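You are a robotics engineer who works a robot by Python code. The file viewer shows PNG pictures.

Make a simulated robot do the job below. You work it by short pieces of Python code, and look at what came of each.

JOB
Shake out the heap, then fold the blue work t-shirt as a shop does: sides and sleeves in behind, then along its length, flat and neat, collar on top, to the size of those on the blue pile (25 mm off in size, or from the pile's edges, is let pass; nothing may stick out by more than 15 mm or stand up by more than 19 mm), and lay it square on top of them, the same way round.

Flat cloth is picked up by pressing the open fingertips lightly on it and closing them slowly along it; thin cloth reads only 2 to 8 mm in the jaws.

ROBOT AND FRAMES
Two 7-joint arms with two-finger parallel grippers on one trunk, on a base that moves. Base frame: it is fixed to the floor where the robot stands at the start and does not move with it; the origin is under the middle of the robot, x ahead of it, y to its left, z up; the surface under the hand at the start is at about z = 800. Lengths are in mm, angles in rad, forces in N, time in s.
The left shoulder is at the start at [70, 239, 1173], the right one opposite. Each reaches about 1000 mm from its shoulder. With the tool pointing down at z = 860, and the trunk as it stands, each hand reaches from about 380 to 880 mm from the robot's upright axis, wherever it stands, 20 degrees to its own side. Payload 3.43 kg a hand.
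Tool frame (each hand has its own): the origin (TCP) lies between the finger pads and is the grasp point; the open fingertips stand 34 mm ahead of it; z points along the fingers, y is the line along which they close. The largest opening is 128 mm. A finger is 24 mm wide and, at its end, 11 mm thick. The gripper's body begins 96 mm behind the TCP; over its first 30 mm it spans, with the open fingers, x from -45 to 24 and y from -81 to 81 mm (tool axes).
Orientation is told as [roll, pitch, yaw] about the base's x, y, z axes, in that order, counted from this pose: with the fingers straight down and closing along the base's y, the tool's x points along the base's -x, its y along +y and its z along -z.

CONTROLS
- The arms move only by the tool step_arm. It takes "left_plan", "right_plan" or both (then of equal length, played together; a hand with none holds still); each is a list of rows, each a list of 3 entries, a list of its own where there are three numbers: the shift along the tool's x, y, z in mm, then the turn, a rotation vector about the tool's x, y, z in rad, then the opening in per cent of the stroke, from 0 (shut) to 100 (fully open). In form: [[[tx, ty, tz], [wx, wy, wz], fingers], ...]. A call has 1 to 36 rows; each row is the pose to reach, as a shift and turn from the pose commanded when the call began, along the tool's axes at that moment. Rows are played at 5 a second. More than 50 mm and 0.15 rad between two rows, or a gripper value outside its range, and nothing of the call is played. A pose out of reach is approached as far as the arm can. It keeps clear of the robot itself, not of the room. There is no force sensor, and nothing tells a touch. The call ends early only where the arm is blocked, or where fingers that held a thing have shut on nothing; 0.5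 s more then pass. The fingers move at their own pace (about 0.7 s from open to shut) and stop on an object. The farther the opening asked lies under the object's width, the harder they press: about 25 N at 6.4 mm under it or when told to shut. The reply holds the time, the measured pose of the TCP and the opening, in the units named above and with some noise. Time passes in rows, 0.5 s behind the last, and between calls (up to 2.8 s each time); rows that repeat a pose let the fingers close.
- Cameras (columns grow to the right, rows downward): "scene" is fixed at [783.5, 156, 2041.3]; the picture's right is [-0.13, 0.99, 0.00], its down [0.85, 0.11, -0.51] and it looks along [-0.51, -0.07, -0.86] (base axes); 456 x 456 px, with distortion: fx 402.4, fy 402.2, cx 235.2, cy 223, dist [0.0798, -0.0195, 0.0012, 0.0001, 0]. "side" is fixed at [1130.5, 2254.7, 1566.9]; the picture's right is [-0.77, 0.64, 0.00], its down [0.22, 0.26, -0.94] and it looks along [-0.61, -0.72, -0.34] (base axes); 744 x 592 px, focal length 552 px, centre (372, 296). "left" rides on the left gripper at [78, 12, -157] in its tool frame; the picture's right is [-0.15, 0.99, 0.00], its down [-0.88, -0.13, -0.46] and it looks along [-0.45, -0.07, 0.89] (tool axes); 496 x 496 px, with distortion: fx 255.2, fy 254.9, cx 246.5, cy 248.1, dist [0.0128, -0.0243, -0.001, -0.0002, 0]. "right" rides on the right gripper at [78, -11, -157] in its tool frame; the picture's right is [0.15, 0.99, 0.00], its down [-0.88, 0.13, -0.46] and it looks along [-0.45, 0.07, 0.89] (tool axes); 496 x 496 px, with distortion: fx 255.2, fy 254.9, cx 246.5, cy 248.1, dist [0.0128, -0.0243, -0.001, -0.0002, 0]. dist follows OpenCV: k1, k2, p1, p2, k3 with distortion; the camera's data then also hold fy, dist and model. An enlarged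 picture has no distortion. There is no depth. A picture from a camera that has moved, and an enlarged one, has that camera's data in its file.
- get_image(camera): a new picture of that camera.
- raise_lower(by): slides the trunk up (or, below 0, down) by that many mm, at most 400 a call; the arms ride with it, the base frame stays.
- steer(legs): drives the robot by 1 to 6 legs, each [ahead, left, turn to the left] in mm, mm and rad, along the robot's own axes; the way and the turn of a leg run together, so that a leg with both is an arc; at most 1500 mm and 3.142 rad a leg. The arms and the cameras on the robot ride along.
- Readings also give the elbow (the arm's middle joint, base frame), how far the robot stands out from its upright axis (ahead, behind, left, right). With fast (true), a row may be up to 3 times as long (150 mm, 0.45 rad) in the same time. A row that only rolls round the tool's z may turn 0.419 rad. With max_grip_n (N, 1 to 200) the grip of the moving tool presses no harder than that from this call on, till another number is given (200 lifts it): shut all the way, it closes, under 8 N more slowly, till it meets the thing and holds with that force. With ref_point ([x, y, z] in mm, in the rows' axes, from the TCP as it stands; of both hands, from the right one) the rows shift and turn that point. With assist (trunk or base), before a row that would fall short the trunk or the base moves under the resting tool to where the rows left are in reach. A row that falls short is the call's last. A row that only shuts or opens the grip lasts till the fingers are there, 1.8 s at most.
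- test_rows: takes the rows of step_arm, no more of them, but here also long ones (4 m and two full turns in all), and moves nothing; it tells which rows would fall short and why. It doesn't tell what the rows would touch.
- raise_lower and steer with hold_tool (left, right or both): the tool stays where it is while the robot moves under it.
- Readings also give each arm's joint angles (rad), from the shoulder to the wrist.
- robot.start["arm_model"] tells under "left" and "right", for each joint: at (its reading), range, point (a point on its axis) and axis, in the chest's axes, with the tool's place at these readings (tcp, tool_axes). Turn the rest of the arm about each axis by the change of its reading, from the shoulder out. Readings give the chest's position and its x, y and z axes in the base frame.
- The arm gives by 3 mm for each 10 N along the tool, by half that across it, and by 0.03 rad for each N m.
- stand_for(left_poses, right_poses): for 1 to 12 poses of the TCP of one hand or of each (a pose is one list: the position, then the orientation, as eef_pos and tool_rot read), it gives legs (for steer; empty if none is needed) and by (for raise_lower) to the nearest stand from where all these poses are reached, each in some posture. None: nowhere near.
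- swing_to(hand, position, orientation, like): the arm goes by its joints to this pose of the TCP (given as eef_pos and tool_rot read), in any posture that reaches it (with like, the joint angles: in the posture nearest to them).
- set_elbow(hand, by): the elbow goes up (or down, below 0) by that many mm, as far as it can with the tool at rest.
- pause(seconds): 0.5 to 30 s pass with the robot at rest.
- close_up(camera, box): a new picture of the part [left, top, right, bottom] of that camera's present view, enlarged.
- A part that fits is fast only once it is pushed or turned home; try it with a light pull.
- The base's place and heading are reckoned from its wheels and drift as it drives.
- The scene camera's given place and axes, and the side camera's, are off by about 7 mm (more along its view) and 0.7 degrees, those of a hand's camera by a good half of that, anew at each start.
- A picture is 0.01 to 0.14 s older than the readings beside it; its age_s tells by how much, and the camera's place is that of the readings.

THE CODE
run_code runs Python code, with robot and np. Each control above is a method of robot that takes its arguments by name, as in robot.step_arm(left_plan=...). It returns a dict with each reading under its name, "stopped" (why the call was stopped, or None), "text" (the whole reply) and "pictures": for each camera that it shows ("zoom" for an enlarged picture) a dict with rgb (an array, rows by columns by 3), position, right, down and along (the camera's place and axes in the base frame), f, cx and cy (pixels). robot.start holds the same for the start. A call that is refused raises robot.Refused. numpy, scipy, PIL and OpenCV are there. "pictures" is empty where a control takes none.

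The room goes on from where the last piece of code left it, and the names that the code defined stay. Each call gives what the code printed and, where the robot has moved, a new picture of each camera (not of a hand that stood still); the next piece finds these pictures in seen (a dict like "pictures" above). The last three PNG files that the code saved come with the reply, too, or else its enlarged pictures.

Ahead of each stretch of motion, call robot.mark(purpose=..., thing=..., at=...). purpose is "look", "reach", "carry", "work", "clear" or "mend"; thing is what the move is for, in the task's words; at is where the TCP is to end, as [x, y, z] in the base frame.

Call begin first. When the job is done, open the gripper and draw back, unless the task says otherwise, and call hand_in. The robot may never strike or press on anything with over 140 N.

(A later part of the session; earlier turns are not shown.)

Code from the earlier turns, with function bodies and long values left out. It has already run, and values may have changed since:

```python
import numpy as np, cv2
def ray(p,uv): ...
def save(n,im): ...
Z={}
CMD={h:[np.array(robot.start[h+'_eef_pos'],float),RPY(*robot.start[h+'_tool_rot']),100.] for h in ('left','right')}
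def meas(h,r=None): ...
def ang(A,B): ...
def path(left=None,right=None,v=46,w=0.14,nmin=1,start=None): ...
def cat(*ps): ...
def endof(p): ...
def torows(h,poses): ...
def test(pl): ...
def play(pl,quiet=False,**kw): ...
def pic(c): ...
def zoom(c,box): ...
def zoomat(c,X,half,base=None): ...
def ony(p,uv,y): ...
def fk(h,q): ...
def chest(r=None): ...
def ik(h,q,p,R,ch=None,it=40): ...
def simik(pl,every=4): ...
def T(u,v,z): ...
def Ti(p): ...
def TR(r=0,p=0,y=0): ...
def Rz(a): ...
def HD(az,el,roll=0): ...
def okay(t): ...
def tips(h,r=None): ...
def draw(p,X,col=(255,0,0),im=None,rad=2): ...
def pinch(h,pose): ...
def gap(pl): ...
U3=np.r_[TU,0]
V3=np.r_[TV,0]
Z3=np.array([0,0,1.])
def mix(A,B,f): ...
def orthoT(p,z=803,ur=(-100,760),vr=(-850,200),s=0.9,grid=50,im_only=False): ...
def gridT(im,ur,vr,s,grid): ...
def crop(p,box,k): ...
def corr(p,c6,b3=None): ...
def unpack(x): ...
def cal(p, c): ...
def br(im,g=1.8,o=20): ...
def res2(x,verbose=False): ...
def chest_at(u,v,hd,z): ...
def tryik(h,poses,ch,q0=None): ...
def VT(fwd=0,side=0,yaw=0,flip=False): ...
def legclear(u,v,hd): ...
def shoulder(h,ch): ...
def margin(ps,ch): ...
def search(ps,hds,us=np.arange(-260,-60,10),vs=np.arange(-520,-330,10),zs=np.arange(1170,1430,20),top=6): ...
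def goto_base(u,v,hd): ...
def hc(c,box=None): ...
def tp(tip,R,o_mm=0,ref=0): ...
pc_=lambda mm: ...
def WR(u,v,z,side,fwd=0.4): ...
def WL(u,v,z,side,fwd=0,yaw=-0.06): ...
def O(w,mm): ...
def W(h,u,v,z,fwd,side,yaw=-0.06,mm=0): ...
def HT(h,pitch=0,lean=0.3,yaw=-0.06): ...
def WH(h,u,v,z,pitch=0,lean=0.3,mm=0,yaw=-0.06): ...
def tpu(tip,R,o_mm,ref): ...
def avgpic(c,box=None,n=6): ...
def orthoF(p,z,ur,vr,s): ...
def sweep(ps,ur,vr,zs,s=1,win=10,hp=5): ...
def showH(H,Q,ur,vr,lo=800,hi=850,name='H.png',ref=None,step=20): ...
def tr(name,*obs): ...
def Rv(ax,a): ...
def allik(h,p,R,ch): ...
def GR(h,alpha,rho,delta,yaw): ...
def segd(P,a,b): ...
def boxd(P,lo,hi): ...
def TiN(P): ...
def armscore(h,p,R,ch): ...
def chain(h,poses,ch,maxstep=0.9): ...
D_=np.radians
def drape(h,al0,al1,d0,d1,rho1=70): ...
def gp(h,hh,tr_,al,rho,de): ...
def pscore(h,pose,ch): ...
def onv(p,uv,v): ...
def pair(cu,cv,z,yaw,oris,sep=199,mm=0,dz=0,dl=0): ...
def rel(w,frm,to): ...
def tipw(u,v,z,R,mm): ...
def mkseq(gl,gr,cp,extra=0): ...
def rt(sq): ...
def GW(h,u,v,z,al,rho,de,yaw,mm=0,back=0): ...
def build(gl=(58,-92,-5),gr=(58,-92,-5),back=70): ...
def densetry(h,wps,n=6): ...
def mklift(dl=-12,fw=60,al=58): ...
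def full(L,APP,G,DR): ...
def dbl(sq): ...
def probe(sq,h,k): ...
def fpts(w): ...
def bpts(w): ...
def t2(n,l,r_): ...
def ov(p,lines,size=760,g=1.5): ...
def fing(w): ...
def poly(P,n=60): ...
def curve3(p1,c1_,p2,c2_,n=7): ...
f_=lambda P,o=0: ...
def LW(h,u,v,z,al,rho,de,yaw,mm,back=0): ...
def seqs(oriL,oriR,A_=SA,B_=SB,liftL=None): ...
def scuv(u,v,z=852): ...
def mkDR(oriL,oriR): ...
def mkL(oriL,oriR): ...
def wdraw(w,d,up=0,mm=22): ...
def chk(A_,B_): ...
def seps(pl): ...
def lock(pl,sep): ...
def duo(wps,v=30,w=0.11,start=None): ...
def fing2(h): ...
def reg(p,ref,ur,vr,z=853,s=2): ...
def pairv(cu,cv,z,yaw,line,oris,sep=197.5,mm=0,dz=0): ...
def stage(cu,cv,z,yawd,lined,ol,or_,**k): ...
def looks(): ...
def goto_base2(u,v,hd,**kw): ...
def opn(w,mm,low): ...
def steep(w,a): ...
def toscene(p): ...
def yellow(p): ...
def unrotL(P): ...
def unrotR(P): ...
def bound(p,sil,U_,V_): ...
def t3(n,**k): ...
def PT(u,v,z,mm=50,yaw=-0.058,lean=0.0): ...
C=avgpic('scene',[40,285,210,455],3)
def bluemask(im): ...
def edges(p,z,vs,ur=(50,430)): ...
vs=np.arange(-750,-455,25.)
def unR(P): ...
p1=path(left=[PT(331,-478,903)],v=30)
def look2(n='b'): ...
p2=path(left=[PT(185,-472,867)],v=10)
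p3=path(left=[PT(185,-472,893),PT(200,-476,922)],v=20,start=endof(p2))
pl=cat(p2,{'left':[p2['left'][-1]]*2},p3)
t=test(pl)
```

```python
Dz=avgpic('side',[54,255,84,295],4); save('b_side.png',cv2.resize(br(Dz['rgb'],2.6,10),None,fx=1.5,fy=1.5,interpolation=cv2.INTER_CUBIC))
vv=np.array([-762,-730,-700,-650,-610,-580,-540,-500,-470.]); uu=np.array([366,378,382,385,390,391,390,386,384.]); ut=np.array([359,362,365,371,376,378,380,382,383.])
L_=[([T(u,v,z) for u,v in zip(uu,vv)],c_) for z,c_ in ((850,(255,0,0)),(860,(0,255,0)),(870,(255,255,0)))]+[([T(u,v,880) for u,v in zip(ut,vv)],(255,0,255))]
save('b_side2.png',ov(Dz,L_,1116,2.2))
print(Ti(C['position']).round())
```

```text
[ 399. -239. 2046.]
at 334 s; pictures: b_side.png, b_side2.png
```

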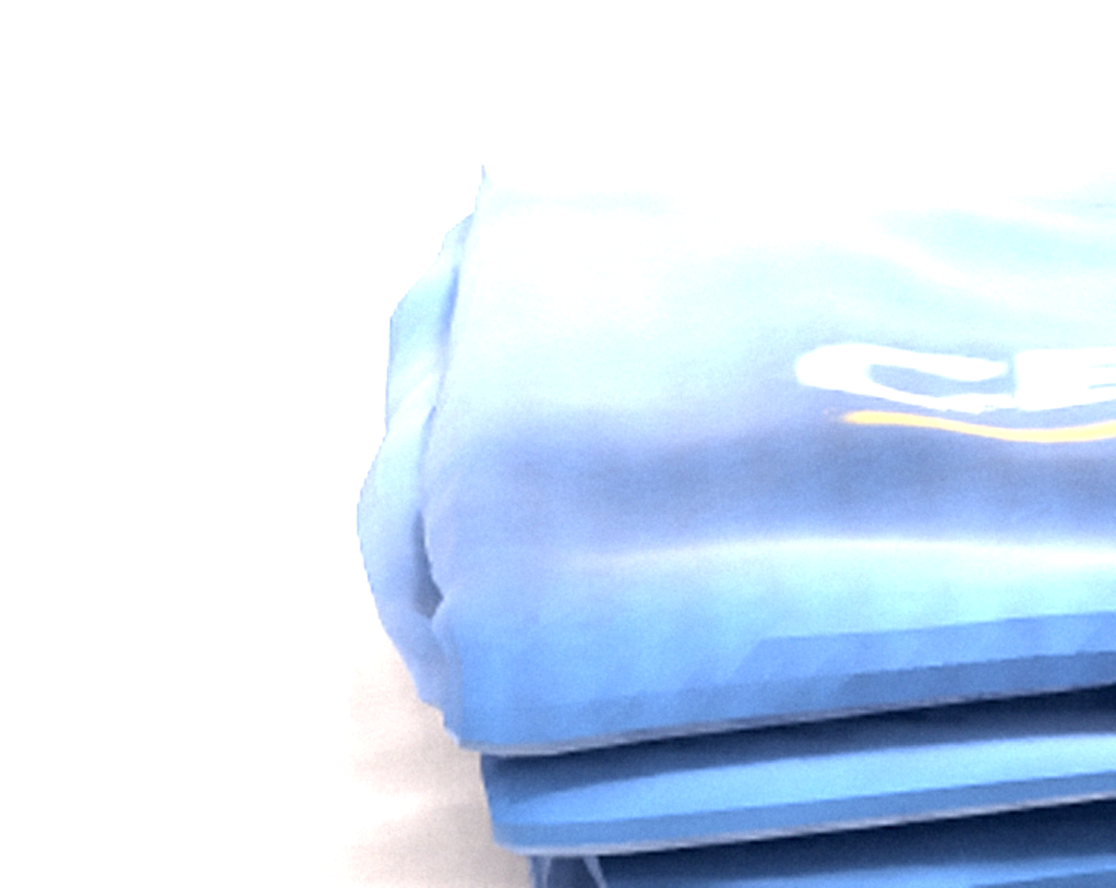

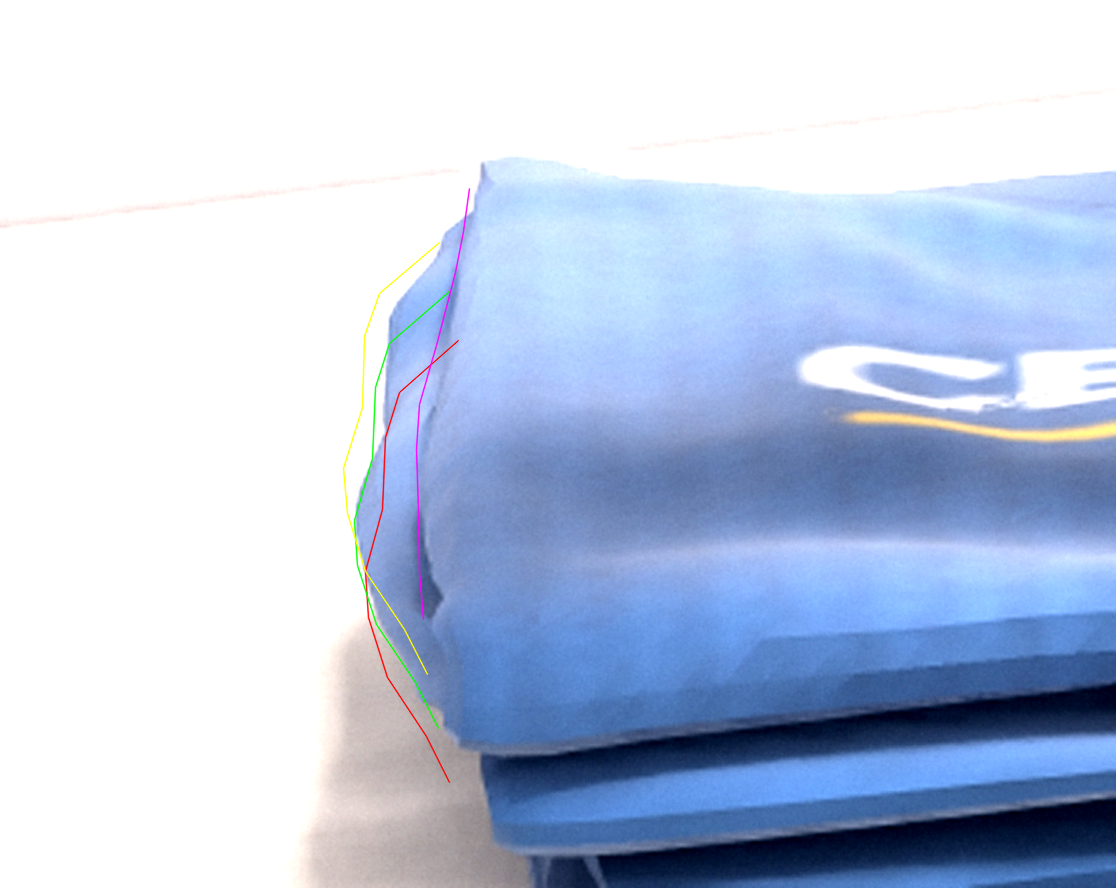

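```python
def TK(u,v,z,lean=0.44,mm=56):
    "pose by the leading lower edge of the two fingertips, in the scene's table coordinates"
    R=VT(-lean,0,-0.058); return (T(u-6,v-3,z)-34*R[:,2]-12*R[:,0],R,pc_(mm))
ul=lambda v:369+0.058*(v+580)
def tuck(v,deep=0): return [TK(ul(v)+30,v,853),TK(ul(v)+14,v,856),TK(ul(v)+5,v,859.5),TK(ul(v)-deep,v,861.5+deep*0.5)]
k1=tuck(-575); k2=tuck(-695)
Ra=CMD['left'][1]; Rb=k1[0][1]
app=[tipw(310,-525,945,mix(Ra,Rb,0.55),54),TK(ul(-575)+28,-570,915),TK(ul(-575)+34,-575,875),k1[0]]
print(rt({'left':app+k1[1:]+[k1[0],k2[0]]+k2[1:]+[k2[0]]}))
p1=path(left=app,v=40,w=0.14); p2=path(left=k1[1:],v=5,start=endof(p1))
print([round(boxd(fpts(w),[84,-810,800],[386,-440,892]).min()) for w in p1['left']],[round(boxd(fpts(w),[90,-770,800],[369,-445,857.5]).min(),1) for w in p2['left']])
pl=cat(p1,p2); t=test(pl)
def look3(n='o3.png'):
    d3=avgpic('scene',[35,285,205,455],2); save(n,gridT(np.ascontiguousarray(br(orthoF(d3,870,(40,440),(-850,-400),2.2),1.5)),(40,440),(-850,-400),2.2,50)); return d3
if okay(t):
    robot.mark(purpose='work',thing='blue work t-shirt: tuck in the far edge',at=k1[-1][0].tolist())
    r=play(pl); print((meas('left')[0]-CMD['left'][0]).round(1))
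    Dd=avgpic('side',[45,235,155,310],2); save('b_side.png',cv2.resize(br(Dd['rgb'],1.9),None,fx=1.4,fy=1.4,interpolation=cv2.INTER_CUBIC)[100:780]); d3=look3()
```

```text
every row is in reach
[33, 38, 42, 44, 46, 47, 47, 46, 44, 39, 34, 30, 19, 9, 5] [np.float64(19.4), np.float64(15.1), np.float64(10.8), np.float64(6.6), np.float64(2.5), np.float64(1.4), np.float64(3.0), np.float64(4.0)]
n 23 every row is in reach
t 338.9 stopped None
  left [ 718.8 -180.6  886.4] [0.0, 0.44, -0.22] open 54.9 q [1.27, 1.13, -1.6, 1.27, -1.18, 1.39, -1.96] elb [762.0, 116.0, 1211.0]
  right [279.3 -83.3 897.6] [-1.17, 0.01, 1.87] open 28.5 q [0.51, 0.53, -1.15, 2.12, -1.9, 0.72, 0.97] elb [-262.0, -94.0, 945.0]
[ 0.7 -1.2 -0.8]
at 339 s; pictures: scene, left, side, b_side.png, o3.png
```

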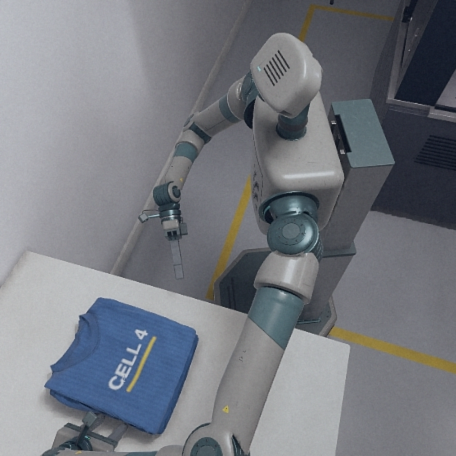

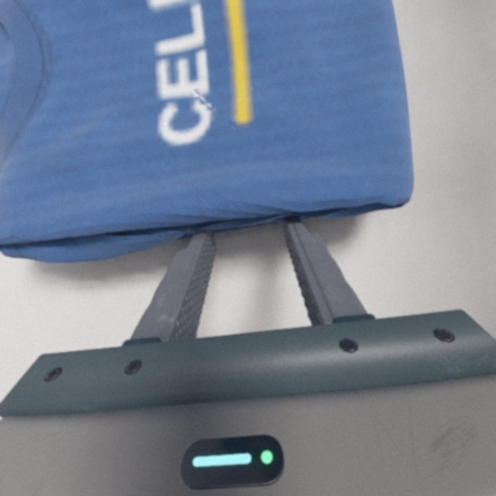

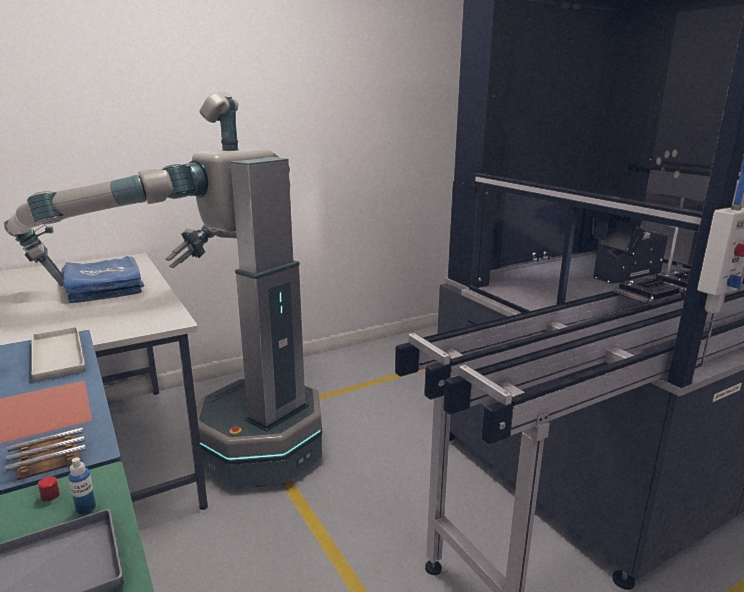

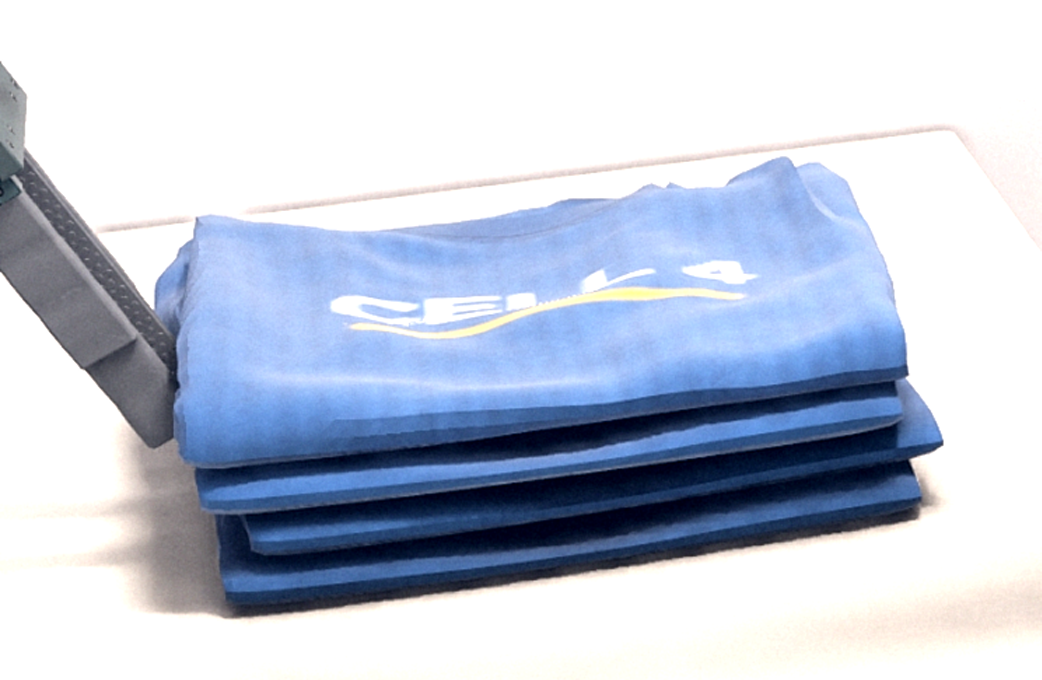

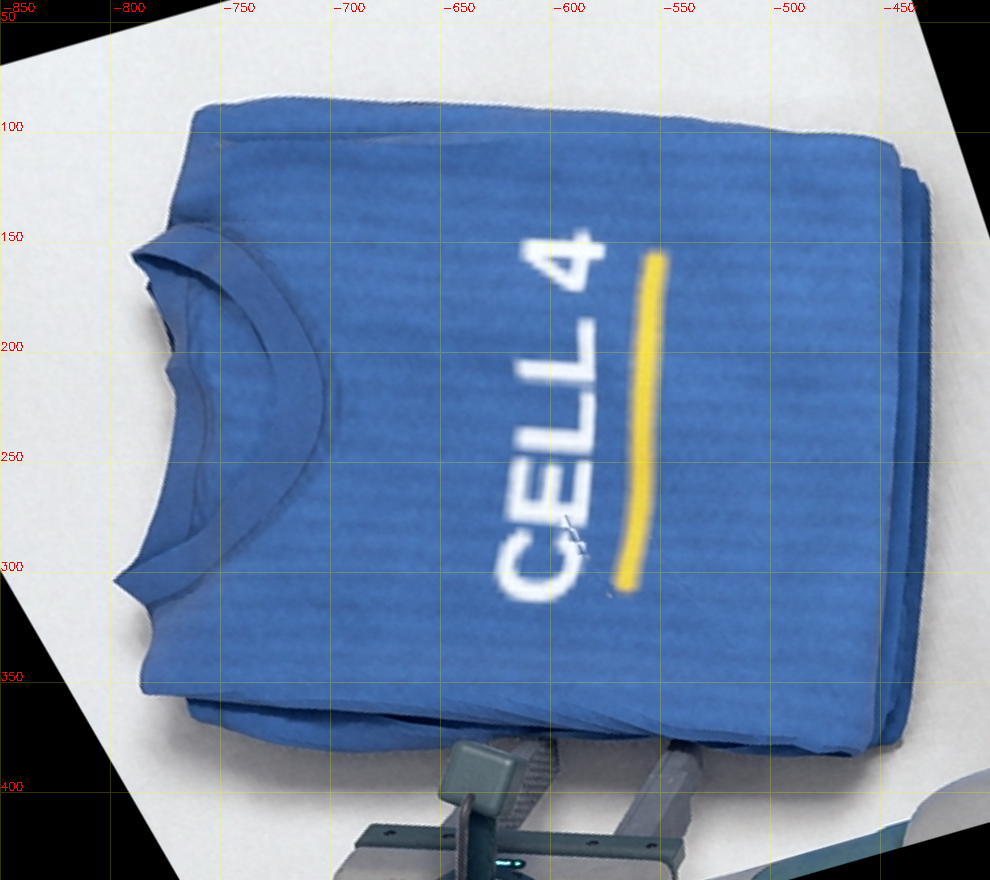

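```python
k2=[TK(ul(-697)+32,-697,854),TK(ul(-697)+16,-697,857),TK(ul(-697)+7,-697,860),TK(ul(-697)-1,-697,863)]
p0=path(left=[TK(ul(-575)+10,-575,859),TK(ul(-575)+30,-577,855)],v=9)
p1=path(left=[TK(ul(-620)+36,-620,854),k2[0]],v=35,start=endof(p0)); p2=path(left=k2[1:],v=5,start=endof(p1))
pl=cat(p0,p1,p2); t=test(pl)
if okay(t):
    robot.mark(purpose='work',thing='blue work t-shirt: tuck in the far edge',at=k2[-1][0].tolist())
    r=play(pl); print((meas('left')[0]-CMD['left'][0]).round(1))
    Dd=avgpic('side',[45,235,155,310],2); save('b_side.png',cv2.resize(br(Dd['rgb'],1.9),None,fx=1.4,fy=1.4,interpolation=cv2.INTER_CUBIC)[100:780]); d3=look3()
```

```text
n 16 every row is in reach
t 342.9 stopped None
  left [ 690.3 -299.7  888.3] [0.0, 0.44, -0.22] open 54.9 q [1.31, 0.82, -1.58, 0.86, -1.16, 1.48, -2.03] elb [701.0, -4.0, 1195.0]
  right [279.2 -83.4 897.5] [-1.17, 0.01, 1.87] open 28.5 q [0.5, 0.53, -1.15, 2.11, -1.9, 0.72, 0.97] elb [-262.0, -93.0, 947.0]
[ 0.2 -1.3 -0.4]
at 343 s; pictures: scene, left, side, b_side.png, o3.png
```

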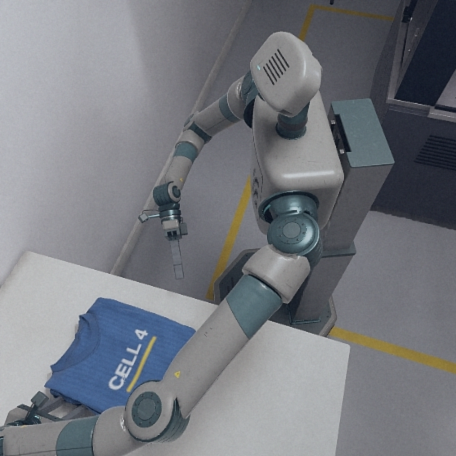

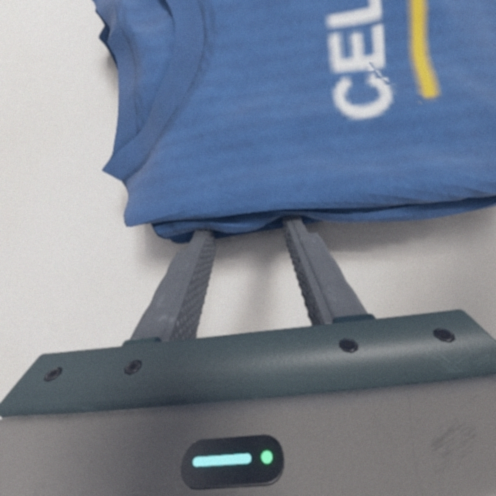

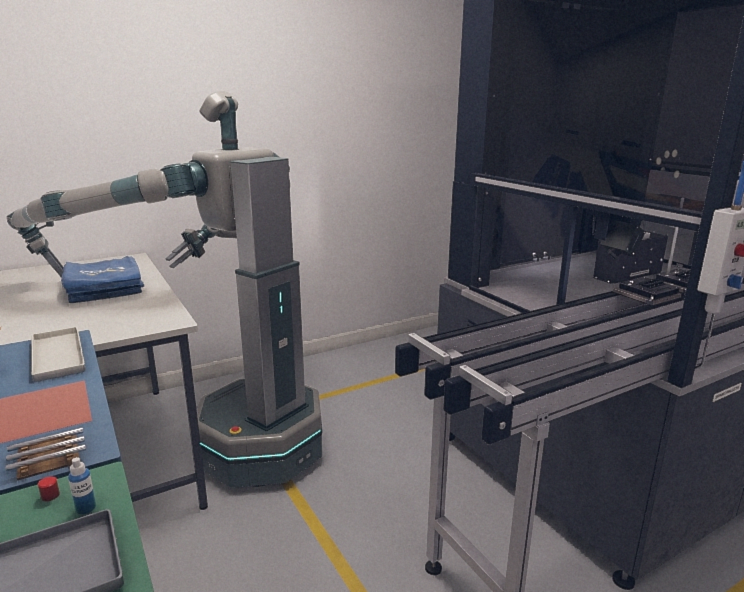

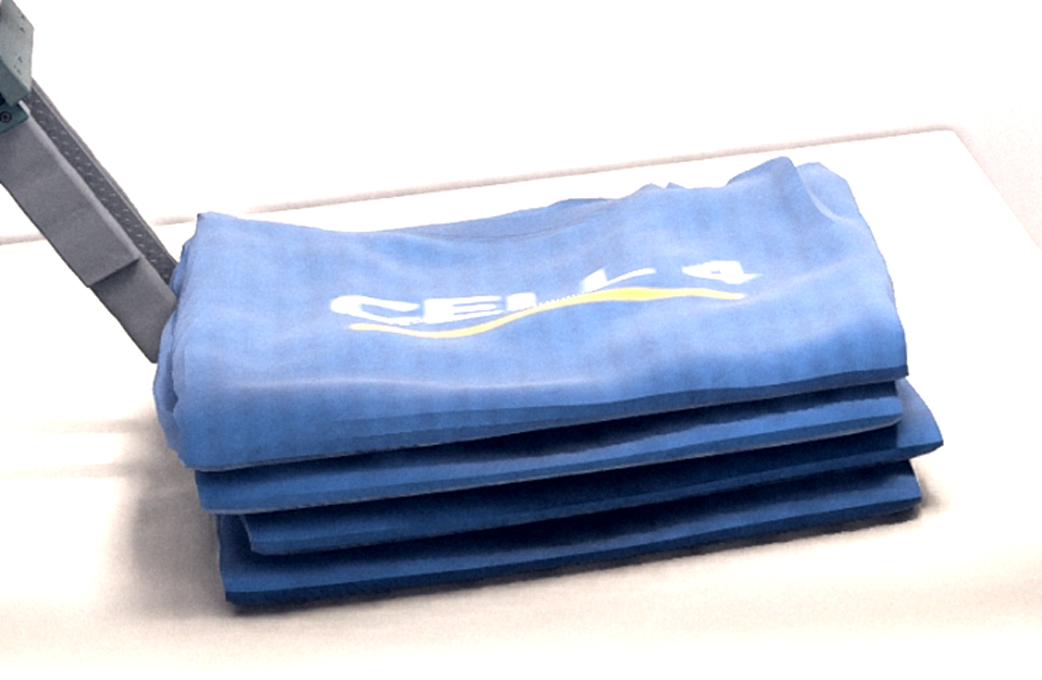

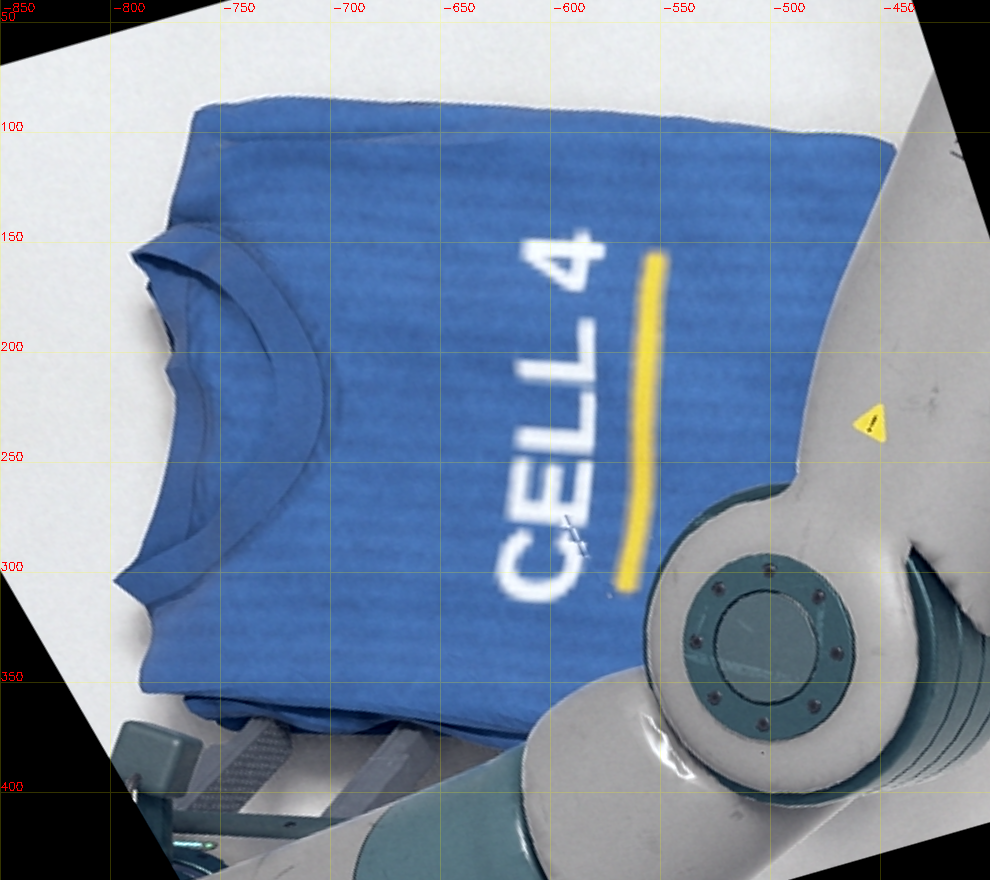

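```python
p0=path(left=[TK(ul(-697)+10,-697,860),TK(ul(-697)+30,-697,857)],v=9)
p1=path(left=[TK(412,-660,870),TK(420,-590,900)],v=35,start=endof(p0))
pl=cat(p0,p1); t=test(pl)
if okay(t):
    robot.mark(purpose='clear',thing='blue work t-shirt, folded, on the pile',at=p1['left'][-1][0].tolist())
    r=play(pl)
    Dd=avgpic('side',[45,235,155,310],2); save('b_side.png',cv2.resize(br(Dd['rgb'],1.9),None,fx=1.4,fy=1.4,interpolation=cv2.INTER_CUBIC)[100:780]); d3=look3()
    A=avgpic('left',None,4); ur=(220,430); vr=(-830,-420)
    save('o4.png',gridT(np.ascontiguousarray(br(orthoF(A,868,ur,vr,2.6),1.5)),ur,vr,2.6,25))
    print(vs); print(edges(d3,866,vs).T.round()); print(edges(A,866,vs).T.round()+6)
```

```text
n 8 every row is in reach
t 345.3 stopped None
  left [ 765.1 -203.9  925.8] [0.0, 0.44, -0.22] open 54.9 q [1.36, 1.07, -1.61, 1.05, -1.15, 1.52, -2.08] elb [755.0, 88.0, 1225.0]
  right [279.2 -83.7 897.4] [-1.17, 0.01, 1.87] open 28.5 q [0.51, 0.53, -1.15, 2.11, -1.9, 0.72, 0.97] elb [-262.0, -94.0, 946.0]
[-750. -725. -700. -675. -650. -625. -600. -575. -550. -525. -500. -475.]
[[ 86.  83.  84.  86.  86.  87.  89.  90.  92.  95.  98. 100.]
 [372. 375. 380. 379. 382. 388. 390. 391. 390. 388. 386. 384.]]
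[[167. 176. 185. 193. 200. 207. 214. 221. 228. 233. 239. 245.]
 [373. 382. 384. 384. 385. 387. 389. 391. 390. 389. 391. 383.]]
at 345 s; pictures: scene, left, side, b_side.png, o3.png, o4.png
```

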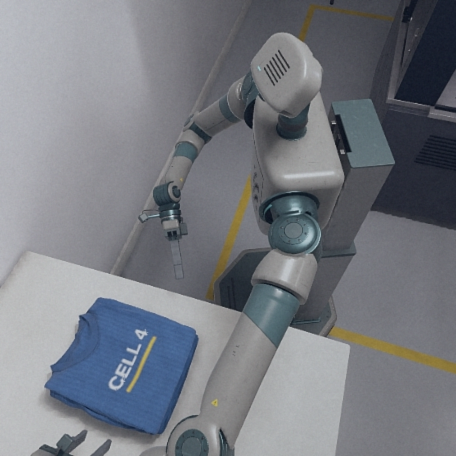

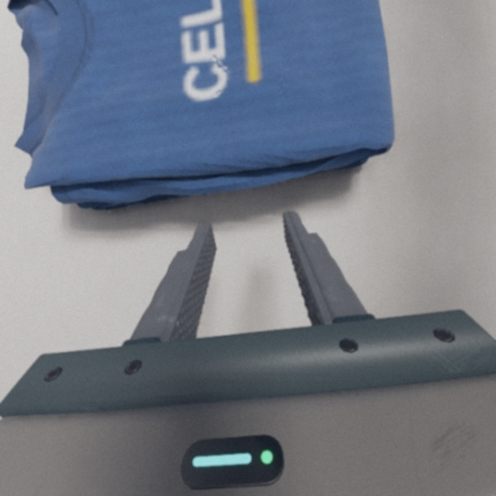

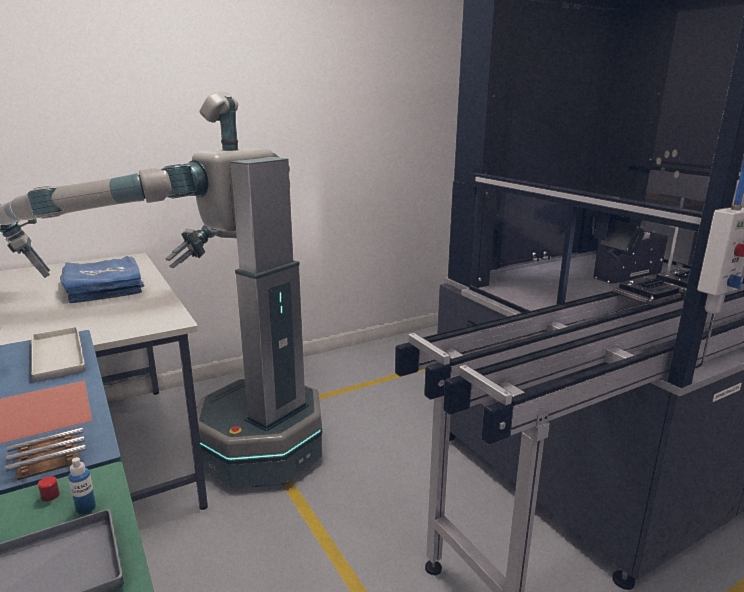

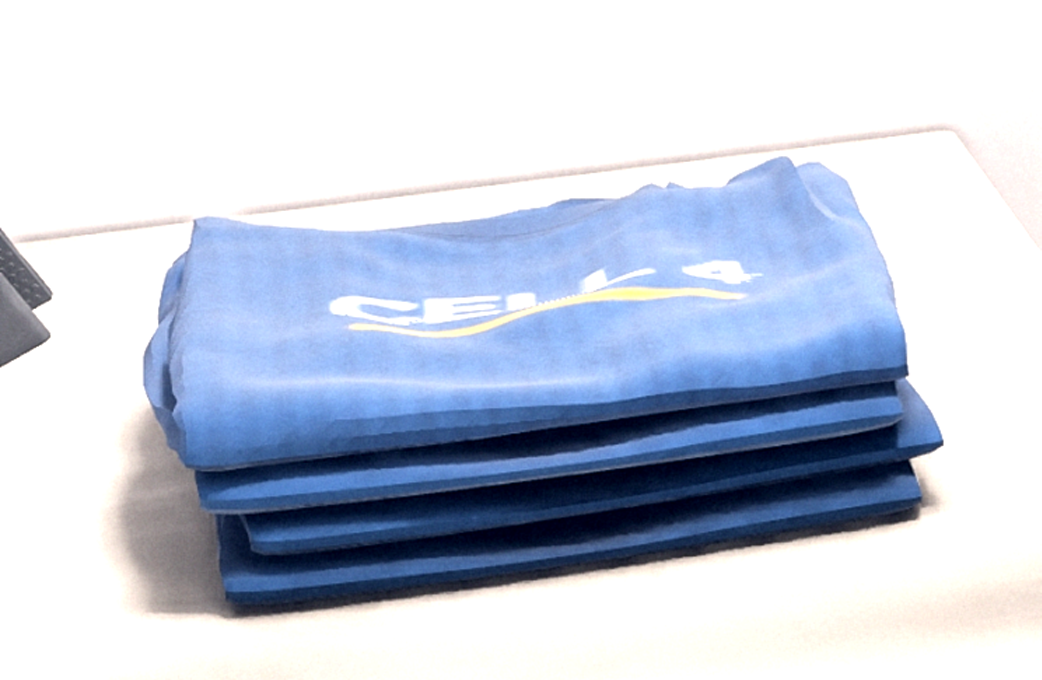

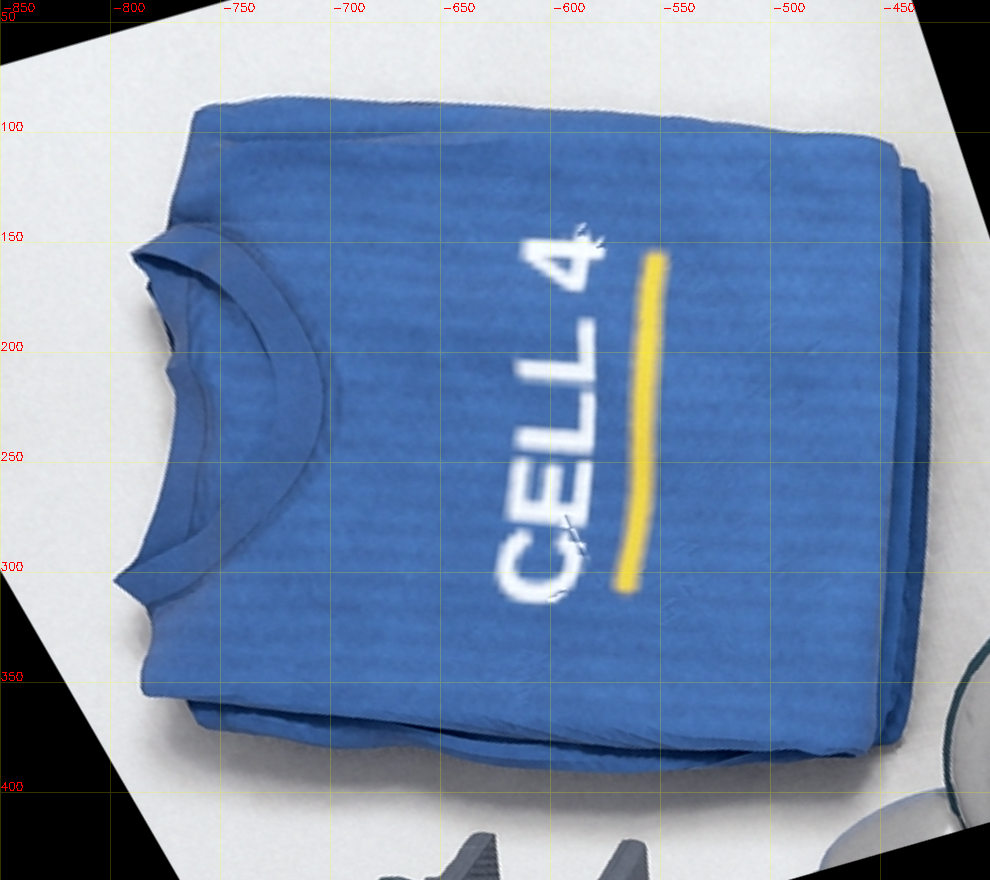

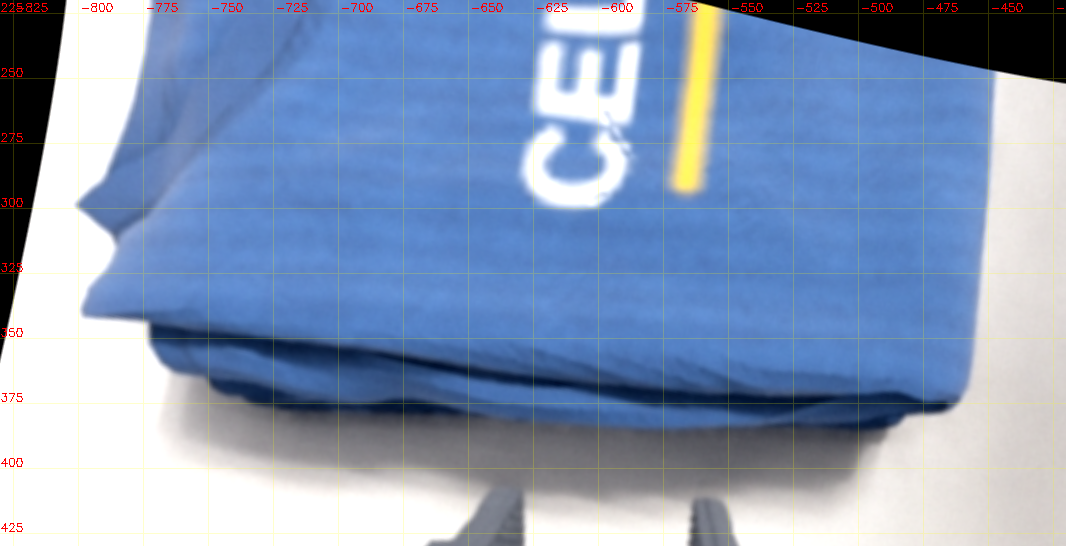

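```python
def FR(tilt,az):
    "left tool pointing toward -u, turned by az toward -v, tilted down; jaws in the upright plane, camera outward"
    d=-np.cos(az)*U3-np.sin(az)*V3; z=np.cos(tilt)*d-np.sin(tilt)*Z3; x=np.sin(az)*U3-np.cos(az)*V3
    return np.c_[x,np.cross(z,x),z]
def FW(u,v,zz,tilt=35,az=30,mm=38):
    "pose by the middle of the lowest edge of the lower fingertip, scene table coordinates"
    R=FR(D_(tilt),D_(az)); up=R[:,1]*np.sign(R[2,1]); return (T(u-6,v-3,zz)+up*(mm/2+11)-34*R[:,2],R,pc_(mm))
for tilt,az in [(40,30),(35,30),(30,30),(30,40),(25,40),(35,20),(25,50),(20,50)]:
    ws=[FW(415,-560,885,tilt,az),FW(392,-570,866,tilt,az),FW(358,-570,864,tilt,az),FW(410,-620,875,tilt,az),FW(355,-640,864,tilt,az)]
    print(tilt,az,round(ang(ws[0][1],CMD['left'][1]),2),rt({'left':ws})[:100],round(bpts(ws[2])[:,2].min()))
A2=avgpic('left',[60,60,420,280],4); save('b_l.png',cv2.resize(br(A2['rgb'],1.9),(1200,1200),interpolation=cv2.INTER_CUBIC)[300:900])
```

```text
40 30 2.09 every row is in reach 908
35 30 2.1 every row is in reach 897
30 30 2.1 every row is in reach 885
30 40 2.24 every row is in reach 885
25 40 2.24 every row is in reach 873
35 20 1.95 every row is in reach 897
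25 50 2.38 every row is in reach 873
20 50 2.38 every row is in reach 861
at 345 s; pictures: scene, side, b_l.png
```

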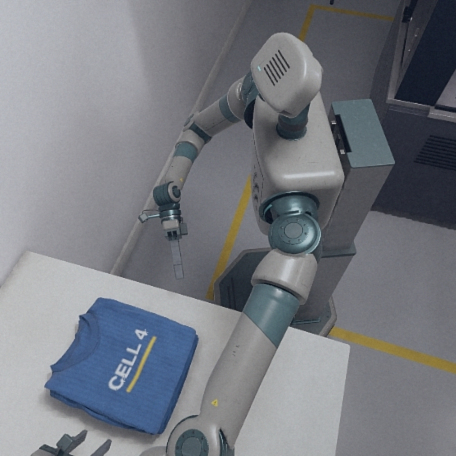

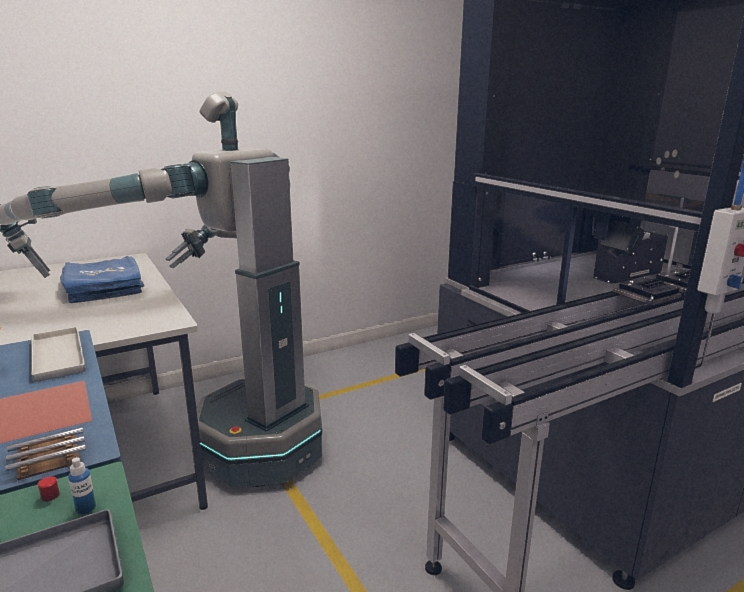

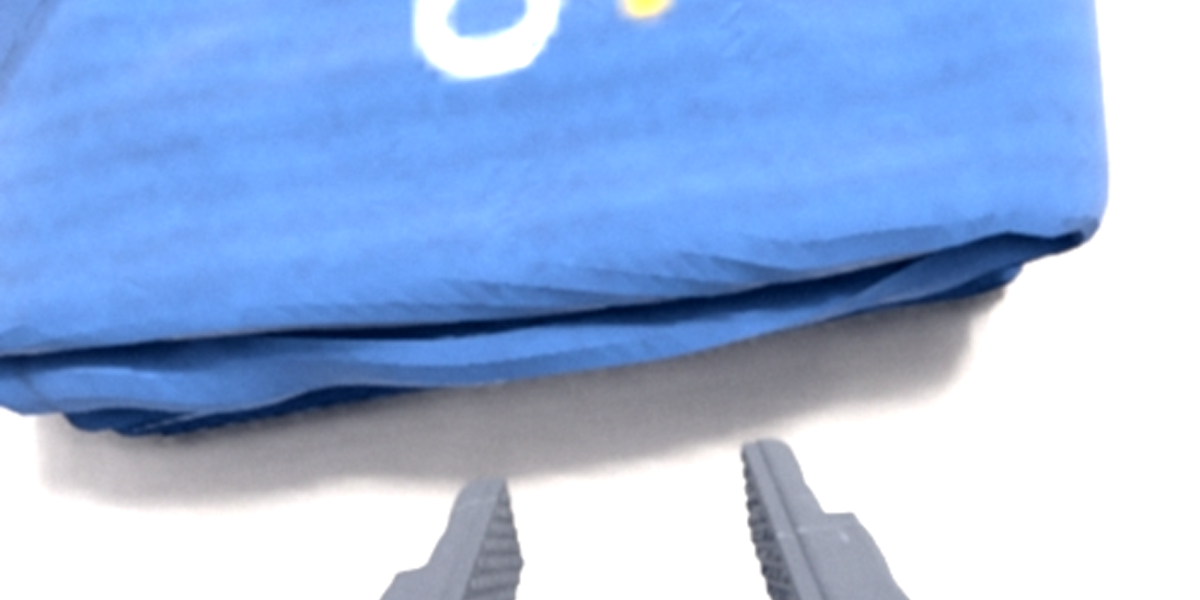

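```python
w1=FW(408,-572,872,30,25)
mid=(None,mix(CMD['left'][1],w1[1],0.55),pc_(44)); mid=(T(425,-578,915)-34*mid[1][:,2],mid[1],mid[2])
pl=path(left=[mid,w1],v=40,w=0.14)
print([round(boxd(np.vstack([fpts(w),bpts(w)]),[80,-810,800],[385,-440,890]).min()) for w in pl['left']]); t=test(pl)
def look4():
    a=avgpic('left',[90,20,410,340],2); save('b_l.png',cv2.resize(np.rot90(br(a['rgb'],1.8),1),(1000,1000),interpolation=cv2.INTER_CUBIC)[150:850])
    Dd=avgpic('side',[35,235,115,305],2); save('b_side.png',cv2.resize(br(Dd['rgb'],1.8),None,fx=1.3,fy=1.3,interpolation=cv2.INTER_CUBIC)); d3=look3(); return a,Dd,d3
if okay(t):
    robot.mark(purpose='reach',thing='blue work t-shirt: the far edge, between the halves',at=w1[0].tolist())
    r=play(pl); a,Dd,d3=look4()
```

```text
[32, 35, 37, 40, 42, 44, 46, 46, 45, 45, 43, 40, 36, 28, 18, 11, 7]
n 17 every row is in reach
t 349.3 stopped None
  left [ 745.6 -173.9  915.4] [1.05, -0.0, 1.85] open 38.8 q [1.08, 1.14, -1.53, 0.86, -0.45, 1.55, -0.5] elb [760.0, 133.0, 1178.0]
  right [279.2 -83.5 897.4] [-1.17, 0.01, 1.87] open 28.5 q [0.5, 0.54, -1.15, 2.11, -1.9, 0.72, 0.97] elb [-262.0, -94.0, 946.0]
at 349 s; pictures: scene, left, side, b_l.png, b_side.png, o3.png
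```

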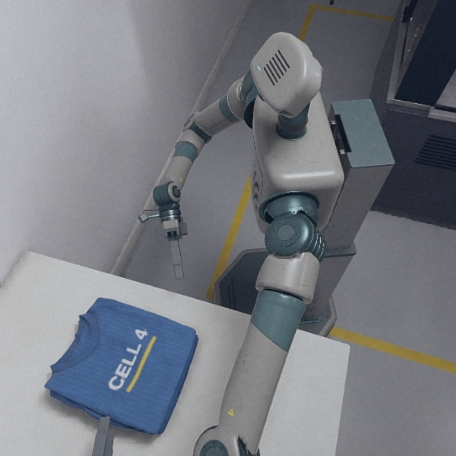

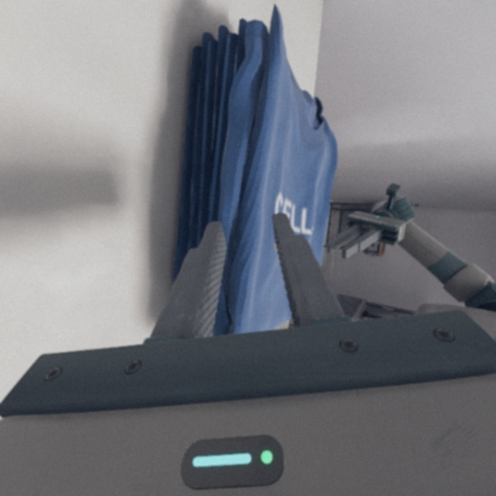

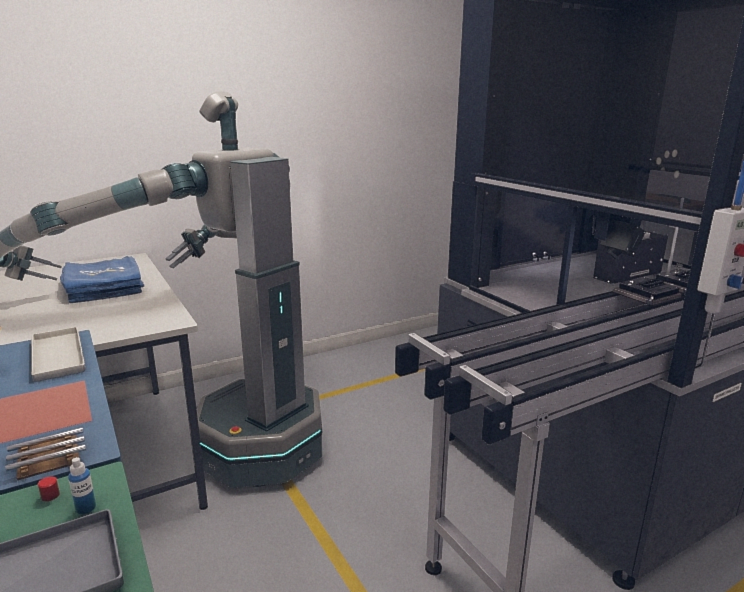

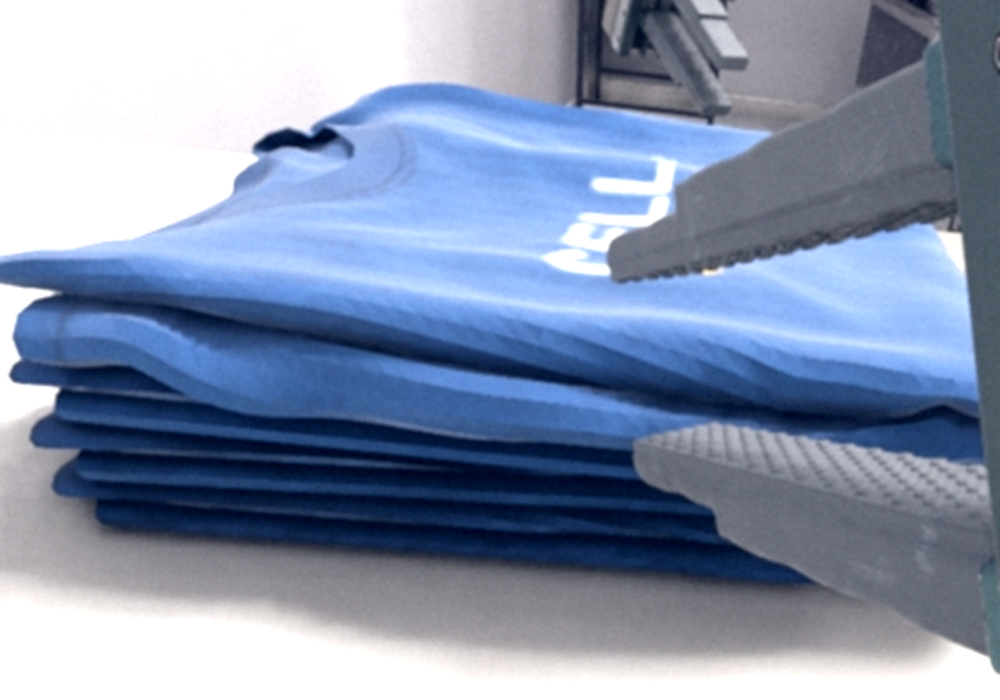

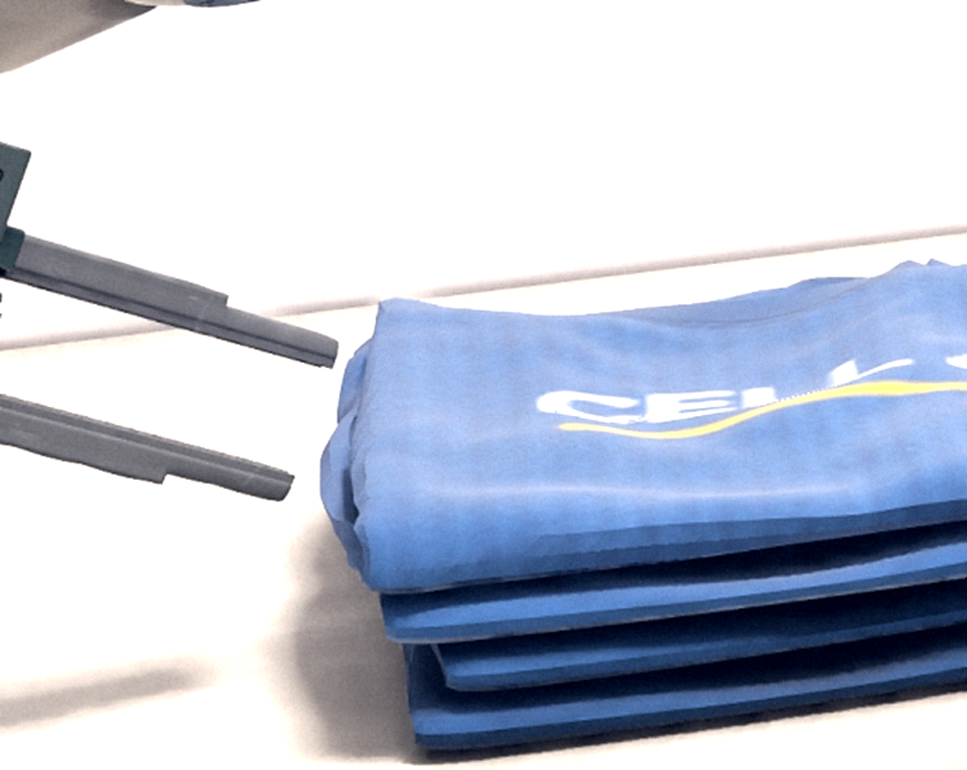

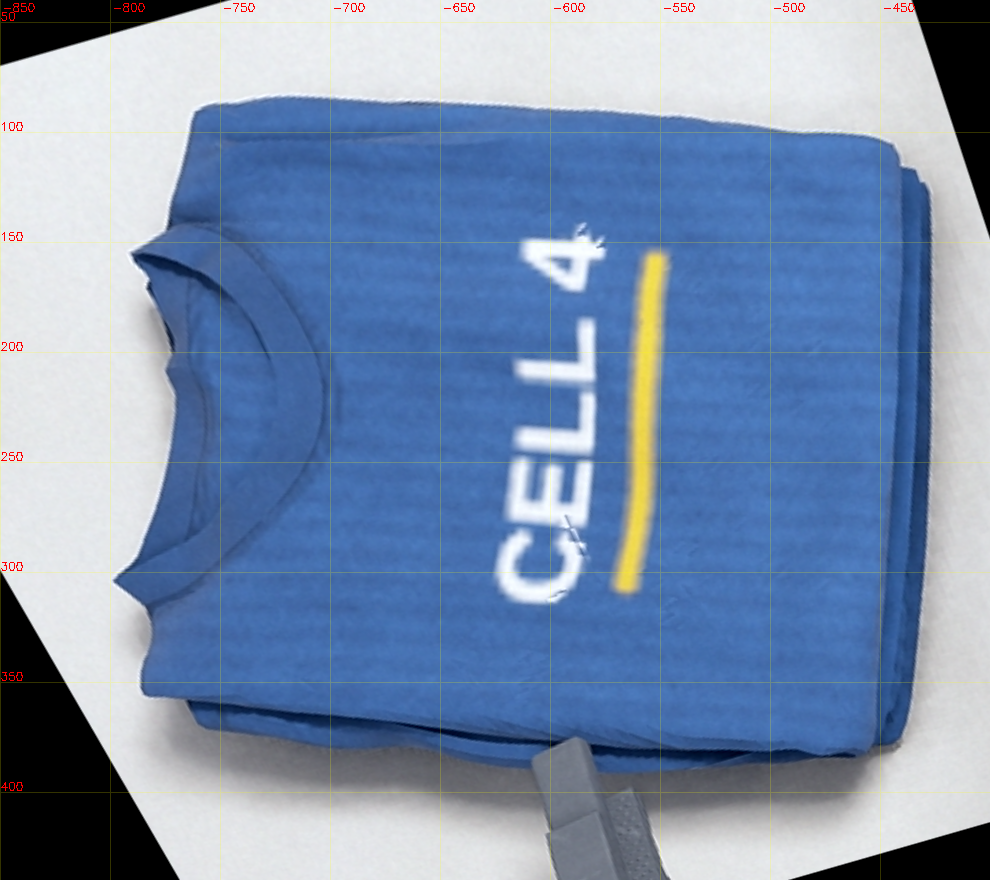

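```python
def unL(P):
    P=np.array(P,float); x=P[:,0]*496/1000; y=(P[:,1]+150)*496/1000; return np.c_[495-y,x]
def onu(p,uv,ufun):
    out=[]
    for r_ in ray(p,uv):
        t_=np.linspace(0.2,3,1500)[:,None]*200/np.linalg.norm(r_); X=TiN(p['position']+t_*r_)+[6,3,0]; i=np.abs(X[:,0]-ufun(X[:,1])).argmin(); out.append(X[i].round())
    return np.array(out).tolist()
fl_=lambda v:np.interp(v,vv,uu); ft_=lambda v:np.interp(v,vv,ut)
print('top under',onu(a,unL([(100,295),(250,313),(400,342),(550,375),(680,398),(800,408),(940,405)]),lambda v:ft_(v)-2))
print('top crest',onu(a,unL([(100,256),(400,290),(680,335),(940,365)]),lambda v:ft_(v)-8))
print('lower under',onu(a,unL([(100,365),(250,412),(400,428),(550,442),(630,445)]),lambda v:fl_(v)-3))
print('lower crest',onu(a,unL([(100,315),(400,365),(550,388),(680,412),(850,432)]),lambda v:fl_(v)-6))
print('pile top edge',onu(a,unL([(20,370),(150,395),(400,448),(600,470)]),lambda v:371+0.04*(v+650)))
print(fpts(CMD['left'])[:,2].min())
```

```text
top under [[359.0, -743.0, 881.0], [363.0, -699.0, 881.0], [368.0, -656.0, 879.0], [374.0, -611.0, 875.0], [376.0, -573.0, 872.0], [378.0, -537.0, 873.0], [380.0, -495.0, 879.0]]
top crest [[353.0, -744.0, 890.0], [362.0, -656.0, 893.0], [370.0, -574.0, 890.0], [374.0, -496.0, 889.0]]
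lower under [[371.0, -740.0, 865.0], [379.0, -696.0, 858.0], [382.0, -653.0, 858.0], [387.0, -609.0, 860.0], [388.0, -586.0, 862.0]]
lower crest [[370.0, -737.0, 880.0], [379.0, -653.0, 877.0], [384.0, -610.0, 877.0], [385.0, -573.0, 873.0], [382.0, -521.0, 868.0]]
pile top edge [[366.0, -766.0, 858.0], [368.0, -731.0, 853.0], [371.0, -658.0, 842.0], [373.0, -595.0, 840.0]]
872.0
at 349 s; pictures: none, as the robot has not moved
```

```python
F_=lambda u,v,z:FW(u,v,z,30,25)
p0=path(left=[F_(404,-530,868),F_(397,-514,865.5)],v=25)
p1=path(left=[F_(384,-514,864),F_(371,-517,868),F_(368,-540,874),F_(367,-580,875),F_(367,-586,865)],v=9,start=endof(p0))
pl=cat(p0,p1); t=test(pl)
if okay(t):
    robot.mark(purpose='work',thing='blue work t-shirt: tuck the lower flap back in',at=F_(345,-586,865)[0].tolist())
    r=play(pl); print((meas('left')[0]-CMD['left'][0]).round(1)); a,Dd,d3=look4()
```

```text
n 19 every row is in reach
t 353.6 stopped None
  left [ 703.1 -180.7  907.9] [1.05, -0.0, 1.84] open 38.8 q [1.07, 1.18, -1.54, 1.05, -0.44, 1.4, -0.45] elb [765.0, 147.0, 1181.0]
  right [279.1 -83.2 897.6] [-1.17, 0.01, 1.87] open 28.5 q [0.51, 0.53, -1.15, 2.11, -1.9, 0.72, 0.97] elb [-262.0, -94.0, 946.0]
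[-0.2 -0.3 -0.1]
at 354 s; pictures: scene, left, side, b_l.png, b_side.png, o3.png
```

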